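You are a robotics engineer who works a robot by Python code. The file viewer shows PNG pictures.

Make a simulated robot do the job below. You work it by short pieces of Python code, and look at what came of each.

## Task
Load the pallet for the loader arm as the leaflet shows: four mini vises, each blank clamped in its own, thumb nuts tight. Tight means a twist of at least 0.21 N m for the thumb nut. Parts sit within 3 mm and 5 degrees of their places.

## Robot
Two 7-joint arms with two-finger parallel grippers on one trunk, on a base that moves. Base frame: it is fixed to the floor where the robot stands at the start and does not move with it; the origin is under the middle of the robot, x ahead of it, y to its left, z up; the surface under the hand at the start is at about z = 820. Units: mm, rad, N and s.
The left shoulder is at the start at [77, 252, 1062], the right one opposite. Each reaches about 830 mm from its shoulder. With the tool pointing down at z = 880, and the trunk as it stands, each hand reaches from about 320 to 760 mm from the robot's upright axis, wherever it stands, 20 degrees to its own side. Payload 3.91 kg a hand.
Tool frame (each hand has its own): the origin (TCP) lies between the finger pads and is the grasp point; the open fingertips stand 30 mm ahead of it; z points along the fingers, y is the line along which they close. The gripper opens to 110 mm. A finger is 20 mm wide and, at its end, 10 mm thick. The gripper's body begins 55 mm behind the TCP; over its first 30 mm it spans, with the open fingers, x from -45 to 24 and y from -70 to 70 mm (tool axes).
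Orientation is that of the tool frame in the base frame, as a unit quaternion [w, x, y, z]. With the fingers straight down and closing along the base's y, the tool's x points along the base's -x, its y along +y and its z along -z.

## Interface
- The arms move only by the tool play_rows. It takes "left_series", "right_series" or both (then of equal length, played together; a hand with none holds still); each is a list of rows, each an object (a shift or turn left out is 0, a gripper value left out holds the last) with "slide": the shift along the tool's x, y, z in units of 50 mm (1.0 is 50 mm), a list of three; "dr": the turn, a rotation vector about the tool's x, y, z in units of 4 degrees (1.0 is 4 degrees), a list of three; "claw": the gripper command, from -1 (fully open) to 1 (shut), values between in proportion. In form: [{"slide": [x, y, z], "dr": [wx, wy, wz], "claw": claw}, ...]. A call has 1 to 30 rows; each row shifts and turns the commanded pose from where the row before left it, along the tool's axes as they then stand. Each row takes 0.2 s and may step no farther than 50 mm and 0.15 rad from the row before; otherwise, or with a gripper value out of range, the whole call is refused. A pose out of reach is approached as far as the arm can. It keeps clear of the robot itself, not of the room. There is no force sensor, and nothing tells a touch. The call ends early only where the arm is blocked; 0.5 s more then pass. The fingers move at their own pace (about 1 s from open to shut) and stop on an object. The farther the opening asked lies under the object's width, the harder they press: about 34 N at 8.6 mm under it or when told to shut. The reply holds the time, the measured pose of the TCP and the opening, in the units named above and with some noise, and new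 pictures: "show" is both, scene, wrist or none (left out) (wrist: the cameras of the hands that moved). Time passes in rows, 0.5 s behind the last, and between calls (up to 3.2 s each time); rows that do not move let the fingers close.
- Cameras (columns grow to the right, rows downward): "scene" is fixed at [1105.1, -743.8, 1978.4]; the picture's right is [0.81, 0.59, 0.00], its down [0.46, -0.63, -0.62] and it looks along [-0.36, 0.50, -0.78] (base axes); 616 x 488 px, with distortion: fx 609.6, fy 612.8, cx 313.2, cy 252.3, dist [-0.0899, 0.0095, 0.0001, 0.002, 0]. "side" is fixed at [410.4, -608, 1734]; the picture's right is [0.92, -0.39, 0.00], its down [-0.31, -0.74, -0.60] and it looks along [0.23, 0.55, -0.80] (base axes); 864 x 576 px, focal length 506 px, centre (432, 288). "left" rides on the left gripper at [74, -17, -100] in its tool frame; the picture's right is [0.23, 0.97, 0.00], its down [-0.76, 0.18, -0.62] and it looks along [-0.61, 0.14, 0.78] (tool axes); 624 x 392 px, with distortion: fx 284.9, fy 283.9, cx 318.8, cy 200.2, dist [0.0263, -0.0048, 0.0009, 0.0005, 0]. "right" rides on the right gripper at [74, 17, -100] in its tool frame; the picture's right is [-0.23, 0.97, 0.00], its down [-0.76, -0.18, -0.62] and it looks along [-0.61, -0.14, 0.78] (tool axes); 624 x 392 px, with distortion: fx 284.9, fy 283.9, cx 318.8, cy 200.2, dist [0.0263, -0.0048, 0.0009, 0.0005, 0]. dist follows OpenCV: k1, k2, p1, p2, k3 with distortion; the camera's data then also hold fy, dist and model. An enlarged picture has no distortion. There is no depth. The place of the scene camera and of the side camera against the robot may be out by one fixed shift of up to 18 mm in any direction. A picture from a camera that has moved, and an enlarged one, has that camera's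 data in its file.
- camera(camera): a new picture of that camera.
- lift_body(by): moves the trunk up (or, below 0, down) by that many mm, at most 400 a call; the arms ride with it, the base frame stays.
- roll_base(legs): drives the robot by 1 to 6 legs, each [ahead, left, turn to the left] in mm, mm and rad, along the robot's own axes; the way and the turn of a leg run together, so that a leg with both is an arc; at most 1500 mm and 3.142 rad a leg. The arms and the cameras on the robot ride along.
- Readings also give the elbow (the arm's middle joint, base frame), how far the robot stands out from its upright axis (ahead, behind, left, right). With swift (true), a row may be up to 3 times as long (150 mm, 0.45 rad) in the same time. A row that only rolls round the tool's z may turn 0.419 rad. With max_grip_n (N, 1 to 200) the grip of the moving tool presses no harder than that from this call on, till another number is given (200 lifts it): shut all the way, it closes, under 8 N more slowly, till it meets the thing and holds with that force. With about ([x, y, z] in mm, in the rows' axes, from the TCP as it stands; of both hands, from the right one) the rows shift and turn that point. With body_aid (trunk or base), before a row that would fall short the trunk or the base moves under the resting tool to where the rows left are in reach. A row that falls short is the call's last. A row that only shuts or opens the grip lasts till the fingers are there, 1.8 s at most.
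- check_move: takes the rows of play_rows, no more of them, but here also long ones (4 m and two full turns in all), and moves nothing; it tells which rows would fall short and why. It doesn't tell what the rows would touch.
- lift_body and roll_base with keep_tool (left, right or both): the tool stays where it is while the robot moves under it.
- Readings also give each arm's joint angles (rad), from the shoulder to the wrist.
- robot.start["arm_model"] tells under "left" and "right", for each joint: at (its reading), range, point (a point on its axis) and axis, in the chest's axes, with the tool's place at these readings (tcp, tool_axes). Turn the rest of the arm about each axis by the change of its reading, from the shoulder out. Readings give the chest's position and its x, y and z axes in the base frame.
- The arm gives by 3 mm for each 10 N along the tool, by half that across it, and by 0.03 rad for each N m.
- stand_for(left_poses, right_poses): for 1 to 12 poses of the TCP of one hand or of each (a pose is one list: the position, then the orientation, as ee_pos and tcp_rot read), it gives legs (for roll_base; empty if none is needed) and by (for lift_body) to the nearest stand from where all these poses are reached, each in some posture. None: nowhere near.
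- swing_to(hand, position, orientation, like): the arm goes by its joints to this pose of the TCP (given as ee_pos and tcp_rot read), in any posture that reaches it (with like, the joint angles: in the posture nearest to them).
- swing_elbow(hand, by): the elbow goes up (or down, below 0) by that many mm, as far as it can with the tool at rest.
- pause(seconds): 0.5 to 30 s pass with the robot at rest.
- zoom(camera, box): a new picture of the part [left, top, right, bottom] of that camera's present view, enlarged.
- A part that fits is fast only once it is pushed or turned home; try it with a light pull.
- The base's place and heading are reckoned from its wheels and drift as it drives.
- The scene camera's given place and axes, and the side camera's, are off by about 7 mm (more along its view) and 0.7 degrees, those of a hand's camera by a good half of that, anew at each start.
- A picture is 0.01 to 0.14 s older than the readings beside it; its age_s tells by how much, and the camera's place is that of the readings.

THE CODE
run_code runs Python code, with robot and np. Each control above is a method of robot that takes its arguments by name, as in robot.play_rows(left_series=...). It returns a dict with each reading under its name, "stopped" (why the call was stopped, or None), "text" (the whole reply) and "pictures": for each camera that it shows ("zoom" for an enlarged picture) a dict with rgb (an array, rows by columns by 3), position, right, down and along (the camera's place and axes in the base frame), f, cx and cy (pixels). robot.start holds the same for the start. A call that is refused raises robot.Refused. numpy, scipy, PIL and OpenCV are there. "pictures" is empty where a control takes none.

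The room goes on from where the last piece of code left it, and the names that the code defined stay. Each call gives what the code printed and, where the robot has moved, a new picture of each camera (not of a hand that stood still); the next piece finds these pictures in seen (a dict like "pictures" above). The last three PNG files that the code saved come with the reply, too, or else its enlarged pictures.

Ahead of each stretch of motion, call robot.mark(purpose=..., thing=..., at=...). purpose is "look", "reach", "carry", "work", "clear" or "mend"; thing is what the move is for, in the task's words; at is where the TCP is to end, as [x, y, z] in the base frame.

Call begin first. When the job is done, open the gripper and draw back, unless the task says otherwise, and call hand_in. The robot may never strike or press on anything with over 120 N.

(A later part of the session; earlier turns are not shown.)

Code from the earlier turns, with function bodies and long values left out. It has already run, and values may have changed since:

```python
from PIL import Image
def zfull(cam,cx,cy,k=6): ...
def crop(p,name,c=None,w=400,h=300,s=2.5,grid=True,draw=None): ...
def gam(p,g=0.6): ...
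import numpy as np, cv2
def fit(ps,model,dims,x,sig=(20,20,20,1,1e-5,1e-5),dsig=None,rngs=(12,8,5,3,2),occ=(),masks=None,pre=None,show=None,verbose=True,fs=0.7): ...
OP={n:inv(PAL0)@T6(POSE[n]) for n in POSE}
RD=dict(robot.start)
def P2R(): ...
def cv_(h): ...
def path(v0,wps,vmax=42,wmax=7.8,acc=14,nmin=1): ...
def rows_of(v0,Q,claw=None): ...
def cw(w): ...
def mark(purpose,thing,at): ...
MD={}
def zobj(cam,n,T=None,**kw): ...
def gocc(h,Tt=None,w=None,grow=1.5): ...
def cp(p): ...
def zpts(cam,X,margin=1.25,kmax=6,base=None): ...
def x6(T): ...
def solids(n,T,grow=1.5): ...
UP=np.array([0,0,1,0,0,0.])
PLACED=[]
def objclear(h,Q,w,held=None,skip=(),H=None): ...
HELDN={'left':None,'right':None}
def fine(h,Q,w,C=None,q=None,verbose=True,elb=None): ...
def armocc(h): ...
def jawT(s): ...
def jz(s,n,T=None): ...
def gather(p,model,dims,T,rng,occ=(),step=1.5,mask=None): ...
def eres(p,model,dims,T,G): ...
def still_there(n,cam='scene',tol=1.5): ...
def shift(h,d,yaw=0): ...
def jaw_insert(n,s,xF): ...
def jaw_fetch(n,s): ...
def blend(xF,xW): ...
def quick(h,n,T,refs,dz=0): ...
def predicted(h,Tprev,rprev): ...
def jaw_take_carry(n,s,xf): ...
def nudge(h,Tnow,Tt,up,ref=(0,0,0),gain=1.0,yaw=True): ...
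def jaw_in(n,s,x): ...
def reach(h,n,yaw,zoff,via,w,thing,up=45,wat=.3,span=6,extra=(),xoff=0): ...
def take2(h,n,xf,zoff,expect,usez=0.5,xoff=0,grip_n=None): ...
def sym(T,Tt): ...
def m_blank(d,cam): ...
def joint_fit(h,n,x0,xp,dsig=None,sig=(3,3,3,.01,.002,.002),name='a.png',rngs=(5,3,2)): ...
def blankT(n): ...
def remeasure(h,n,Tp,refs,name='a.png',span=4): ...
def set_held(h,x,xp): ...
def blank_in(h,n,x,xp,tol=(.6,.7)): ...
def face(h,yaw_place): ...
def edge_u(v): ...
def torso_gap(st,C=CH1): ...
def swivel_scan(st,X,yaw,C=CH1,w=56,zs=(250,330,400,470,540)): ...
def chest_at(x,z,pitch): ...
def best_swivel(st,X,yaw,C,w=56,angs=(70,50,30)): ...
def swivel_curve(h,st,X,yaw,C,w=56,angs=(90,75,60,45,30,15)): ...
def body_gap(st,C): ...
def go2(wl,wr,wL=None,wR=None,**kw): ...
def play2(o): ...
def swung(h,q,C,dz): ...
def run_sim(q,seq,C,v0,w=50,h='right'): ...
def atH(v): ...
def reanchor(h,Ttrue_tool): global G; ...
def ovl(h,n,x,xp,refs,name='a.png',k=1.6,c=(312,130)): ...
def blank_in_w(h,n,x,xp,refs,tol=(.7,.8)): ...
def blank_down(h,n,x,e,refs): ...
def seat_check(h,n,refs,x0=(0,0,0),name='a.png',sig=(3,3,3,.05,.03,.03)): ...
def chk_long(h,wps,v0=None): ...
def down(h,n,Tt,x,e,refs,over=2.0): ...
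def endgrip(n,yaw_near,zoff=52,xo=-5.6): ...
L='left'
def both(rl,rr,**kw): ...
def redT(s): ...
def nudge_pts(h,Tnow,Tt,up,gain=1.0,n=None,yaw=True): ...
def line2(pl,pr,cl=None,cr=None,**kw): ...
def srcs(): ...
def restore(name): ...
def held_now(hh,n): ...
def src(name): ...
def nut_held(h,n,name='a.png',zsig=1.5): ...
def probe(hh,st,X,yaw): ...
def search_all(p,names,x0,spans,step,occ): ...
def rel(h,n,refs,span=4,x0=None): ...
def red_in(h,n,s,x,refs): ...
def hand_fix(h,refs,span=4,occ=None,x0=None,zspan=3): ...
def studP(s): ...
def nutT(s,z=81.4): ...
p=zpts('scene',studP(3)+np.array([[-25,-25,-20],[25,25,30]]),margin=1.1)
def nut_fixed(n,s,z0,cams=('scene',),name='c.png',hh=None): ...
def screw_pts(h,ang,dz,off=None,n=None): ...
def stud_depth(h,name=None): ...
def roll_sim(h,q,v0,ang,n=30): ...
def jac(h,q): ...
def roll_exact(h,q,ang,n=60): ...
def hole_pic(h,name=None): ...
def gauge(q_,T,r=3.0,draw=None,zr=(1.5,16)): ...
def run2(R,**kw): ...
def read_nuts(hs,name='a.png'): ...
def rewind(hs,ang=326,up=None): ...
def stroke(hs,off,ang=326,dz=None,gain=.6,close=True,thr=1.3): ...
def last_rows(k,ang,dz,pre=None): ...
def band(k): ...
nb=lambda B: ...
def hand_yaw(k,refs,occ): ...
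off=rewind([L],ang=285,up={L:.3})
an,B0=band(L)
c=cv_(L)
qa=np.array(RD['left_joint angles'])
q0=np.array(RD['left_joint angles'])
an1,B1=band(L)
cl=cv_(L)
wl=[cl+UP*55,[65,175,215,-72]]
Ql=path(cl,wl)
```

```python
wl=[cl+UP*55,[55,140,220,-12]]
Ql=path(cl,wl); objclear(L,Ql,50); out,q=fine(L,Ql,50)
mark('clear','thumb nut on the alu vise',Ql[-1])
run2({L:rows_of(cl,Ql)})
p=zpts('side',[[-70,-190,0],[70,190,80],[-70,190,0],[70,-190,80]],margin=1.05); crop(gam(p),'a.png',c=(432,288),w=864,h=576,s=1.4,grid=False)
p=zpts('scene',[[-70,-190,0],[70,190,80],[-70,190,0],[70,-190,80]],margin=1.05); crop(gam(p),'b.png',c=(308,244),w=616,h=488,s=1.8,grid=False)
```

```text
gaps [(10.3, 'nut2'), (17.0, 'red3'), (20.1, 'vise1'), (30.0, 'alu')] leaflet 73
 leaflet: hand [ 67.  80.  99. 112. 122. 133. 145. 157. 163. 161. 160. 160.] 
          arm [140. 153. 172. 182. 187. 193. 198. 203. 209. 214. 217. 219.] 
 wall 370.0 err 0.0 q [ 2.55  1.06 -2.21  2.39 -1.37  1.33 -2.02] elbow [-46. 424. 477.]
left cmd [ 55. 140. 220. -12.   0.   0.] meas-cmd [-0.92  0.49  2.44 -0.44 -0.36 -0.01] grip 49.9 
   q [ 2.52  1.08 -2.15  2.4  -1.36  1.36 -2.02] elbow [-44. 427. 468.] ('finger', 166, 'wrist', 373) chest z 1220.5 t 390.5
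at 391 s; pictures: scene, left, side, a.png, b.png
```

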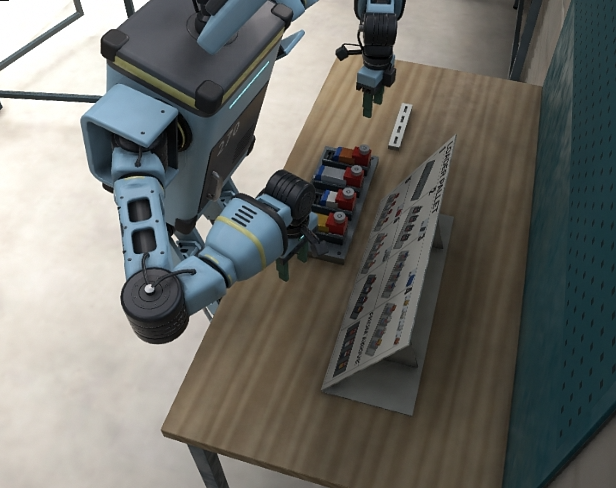

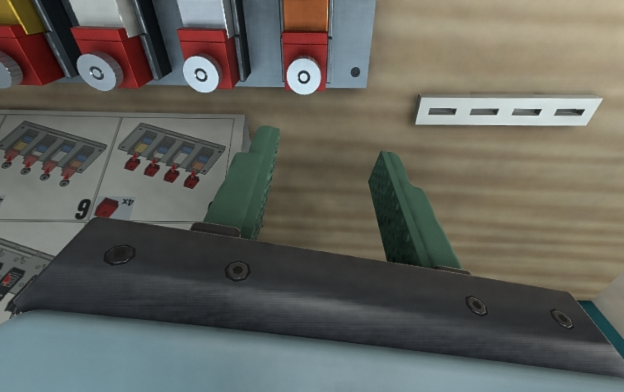

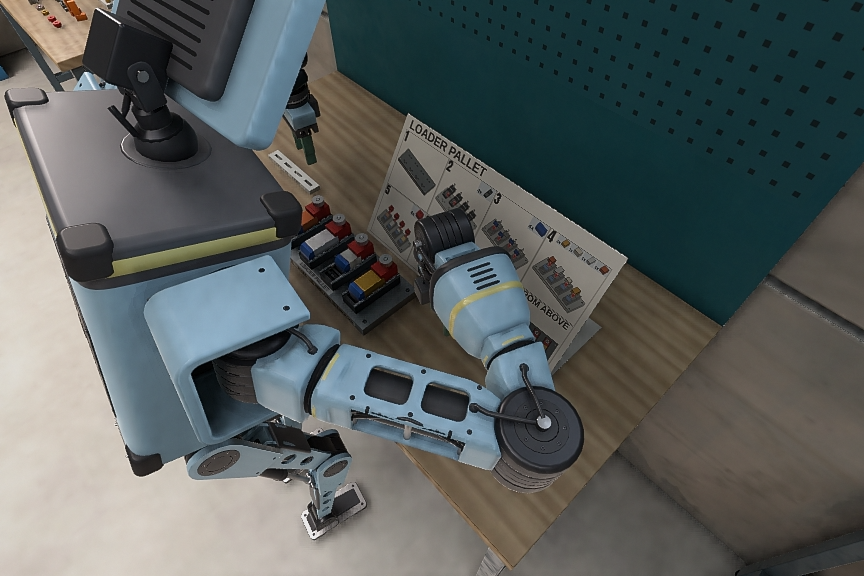

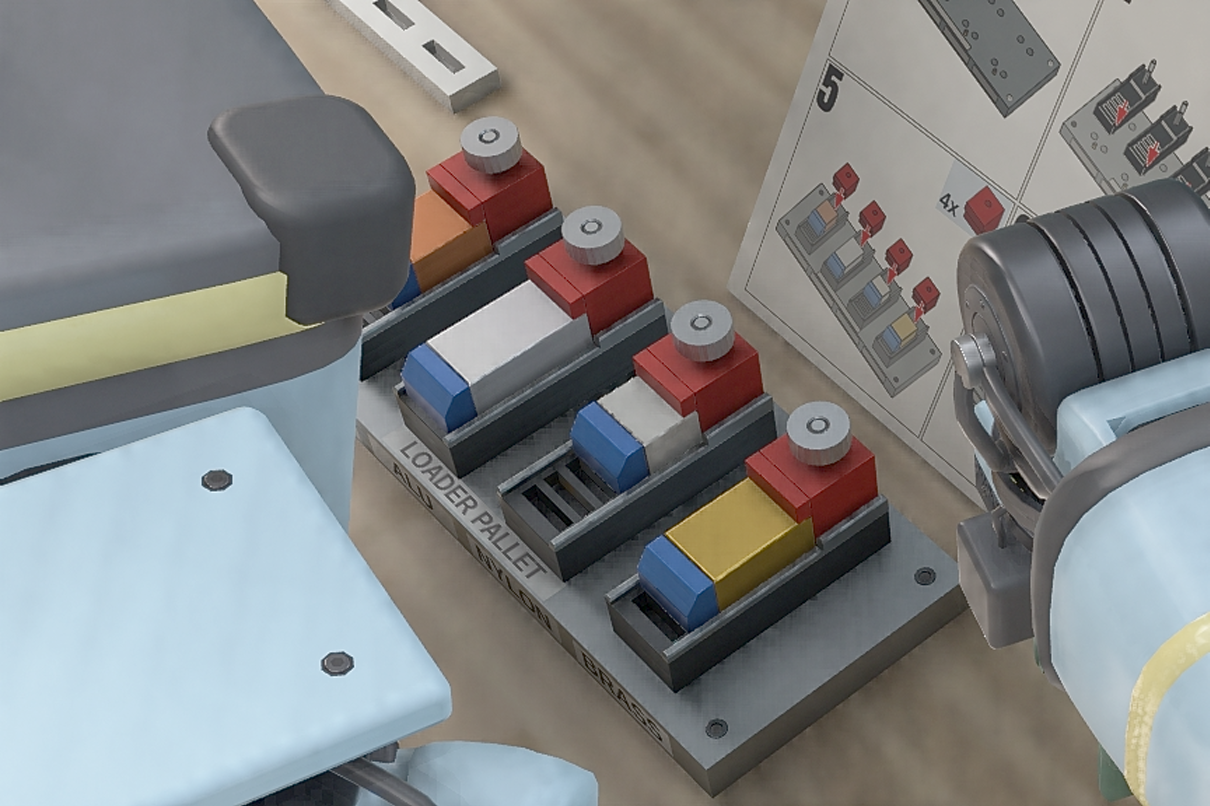

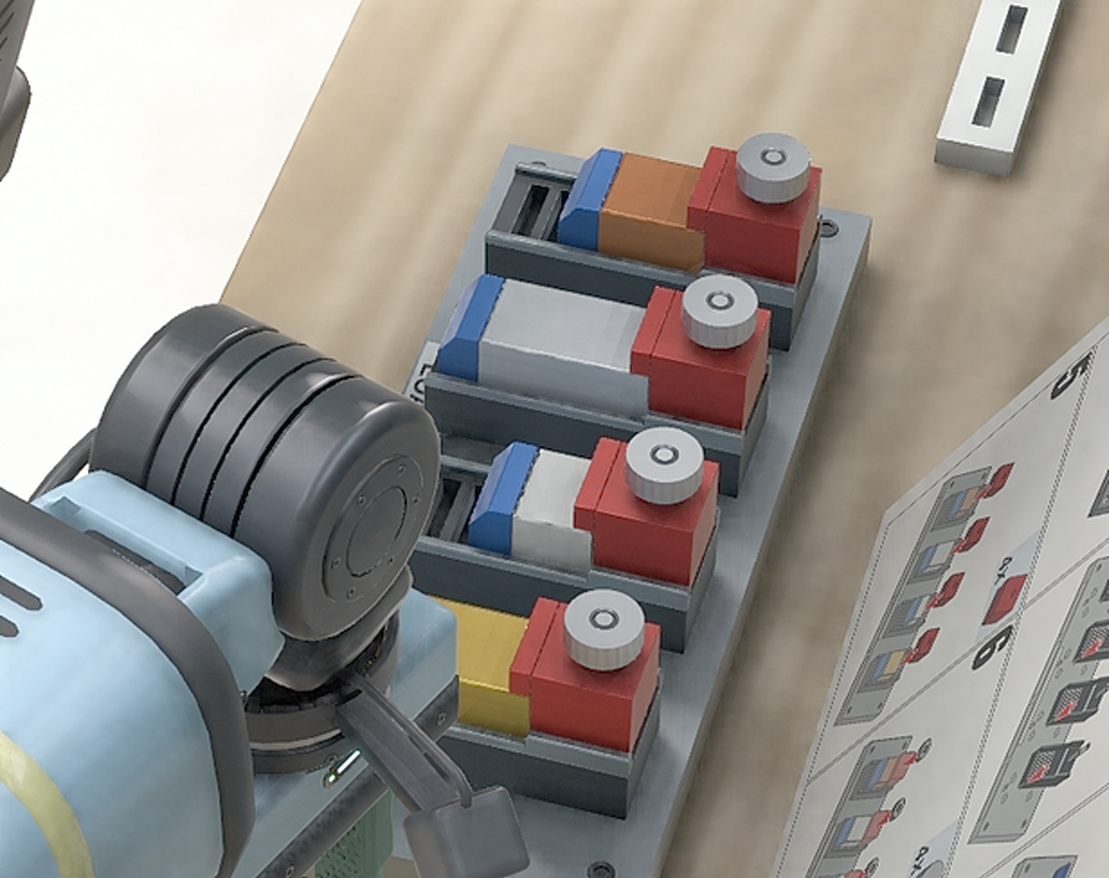

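```python
def final(n):
    T=OP[n]; occ=[s for m in PLACED if m!=n and np.linalg.norm(OP[m][:2,3]-T[:2,3])<(400 if n=='pal' else 140) for s in solids(m,OP[m],0.3)]+gocc('right',grow=6)+armocc('right')
    cams=['side','scene']
    if n in('vise4','jaw3','copper'): cams=['scene']
    qs=[cp(zobj(c_,n,T,margin=1.25)) for c_ in cams]
    sig=(3,3,3 if len(cams)>1 else .5,1e-5 if n[:3]=='nut' else .05,.02,.02)
    x,_=fit(qs,*MD[n],x6(T),sig=sig,rngs=(5,3,2),occ=occ,verbose=False); d=x-x6(T)
    print(f'{n:7s} shift',d[:3].round(1),'turn',np.degrees((d[3:]+np.pi)%(2*np.pi)-np.pi).round(1))
for n in ['pal']+PLACED:
    try: final(n)
    except Exception as ex: print(n,'not measured',ex)
print(RD['left_grip_width'],RD['right_grip_width'])
p=zfull('scene',368,335,5); crop(gam(p),'a.png',c=(308,244),w=616,h=488,s=1.6,grid=False)
p=zfull('left',190,60,2.0); crop(gam(p),'b.png',c=(312,194),w=624,h=388,s=1.8,grid=False)
```

```text
pal     shift [-0.   0.2 -0.1] turn [ 0. -0.  0.]
vise4   shift [-0.2 -0.8  0.1] turn [-0.2 -1.3  0. ]
vise1   shift [-0.4  0.  -0.1] turn [-0.7 -1.  -0.1]
vise3   shift [-0.1  0.2 -0.1] turn [-0.6 -0.9 -0. ]
vise2   shift [ 0.4 -0.4 -0. ] turn [-0.8 -0.4 -0. ]
jaw0    shift [0.4 0.6 0.2] turn [-0.3 -0.1 -0.5]
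jaw1    shift [-0.5  0.3  0.7] turn [ 0.4  0.  -0. ]
jaw2    shift [-0.9 -0.2  1.3] turn [-0.5 -0.1 -0.3]
jaw3    shift [-0.4 -0.1  0. ] turn [-0.2 -0.4 -0.1]
white   shift [-0.2 -0.2  0.5] turn [-0.5 -1.1 -0.5]
brass   shift [ 0.  -0.3  0.8] turn [-0.4 -0.7  0.3]
alu     shift [-0.8  0.1  0.9] turn [ 0.3 -0.6  0.5]
copper  shift [-0.6  0.4  0. ] turn [ 0.2 -0.7  0.1]
red4    shift [-0.4 -0.6 -0.3] turn [-1.2  0.6  0.1]
red1    shift [-0.9 -0.5 -0.6] turn [-0.3  0.3  0.3]
red2    shift [-0.4  0.1 -0.2] turn [-0.9  0.7 -0. ]
red3    shift [-1.2  0.3 -0.3] turn [-0.7  0.6 -0.1]
nut4    shift [ 0.4 -1.   0.1] turn [-0.  0. -0.]
nut3    shift [-0.3 -1.1  0.1] turn [-0.  -0.  -0.1]
nut1    shift [-0.2 -0.3  0.2] turn [ 0.   0.1 -0. ]
nut2    shift [-0.5 -0.3  0.1] turn [-0.  0. -0.]
49.9 50.2
at 391 s; pictures: a.png, b.png
```

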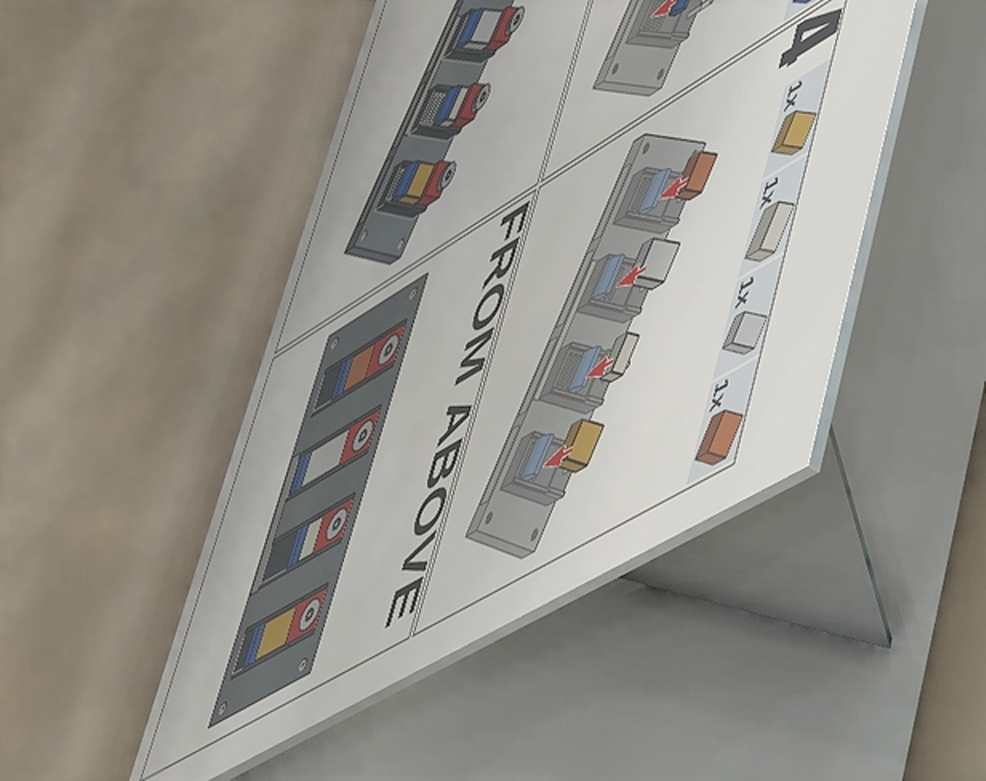

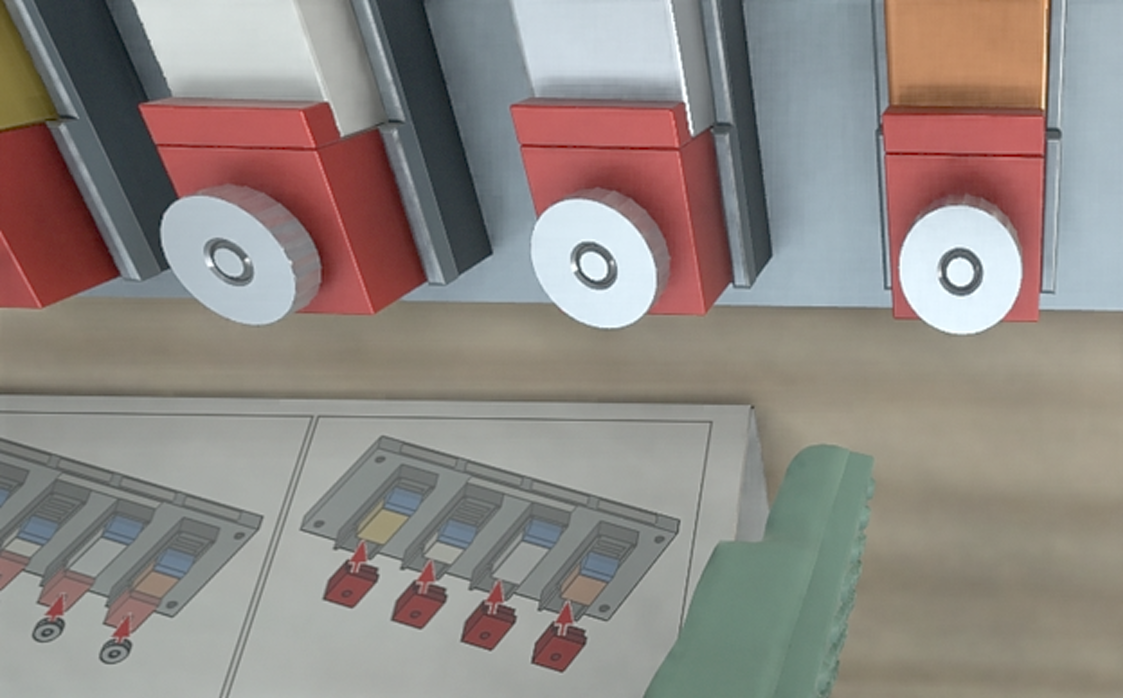

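Request:
hand_in()

```text
Handed in.
```

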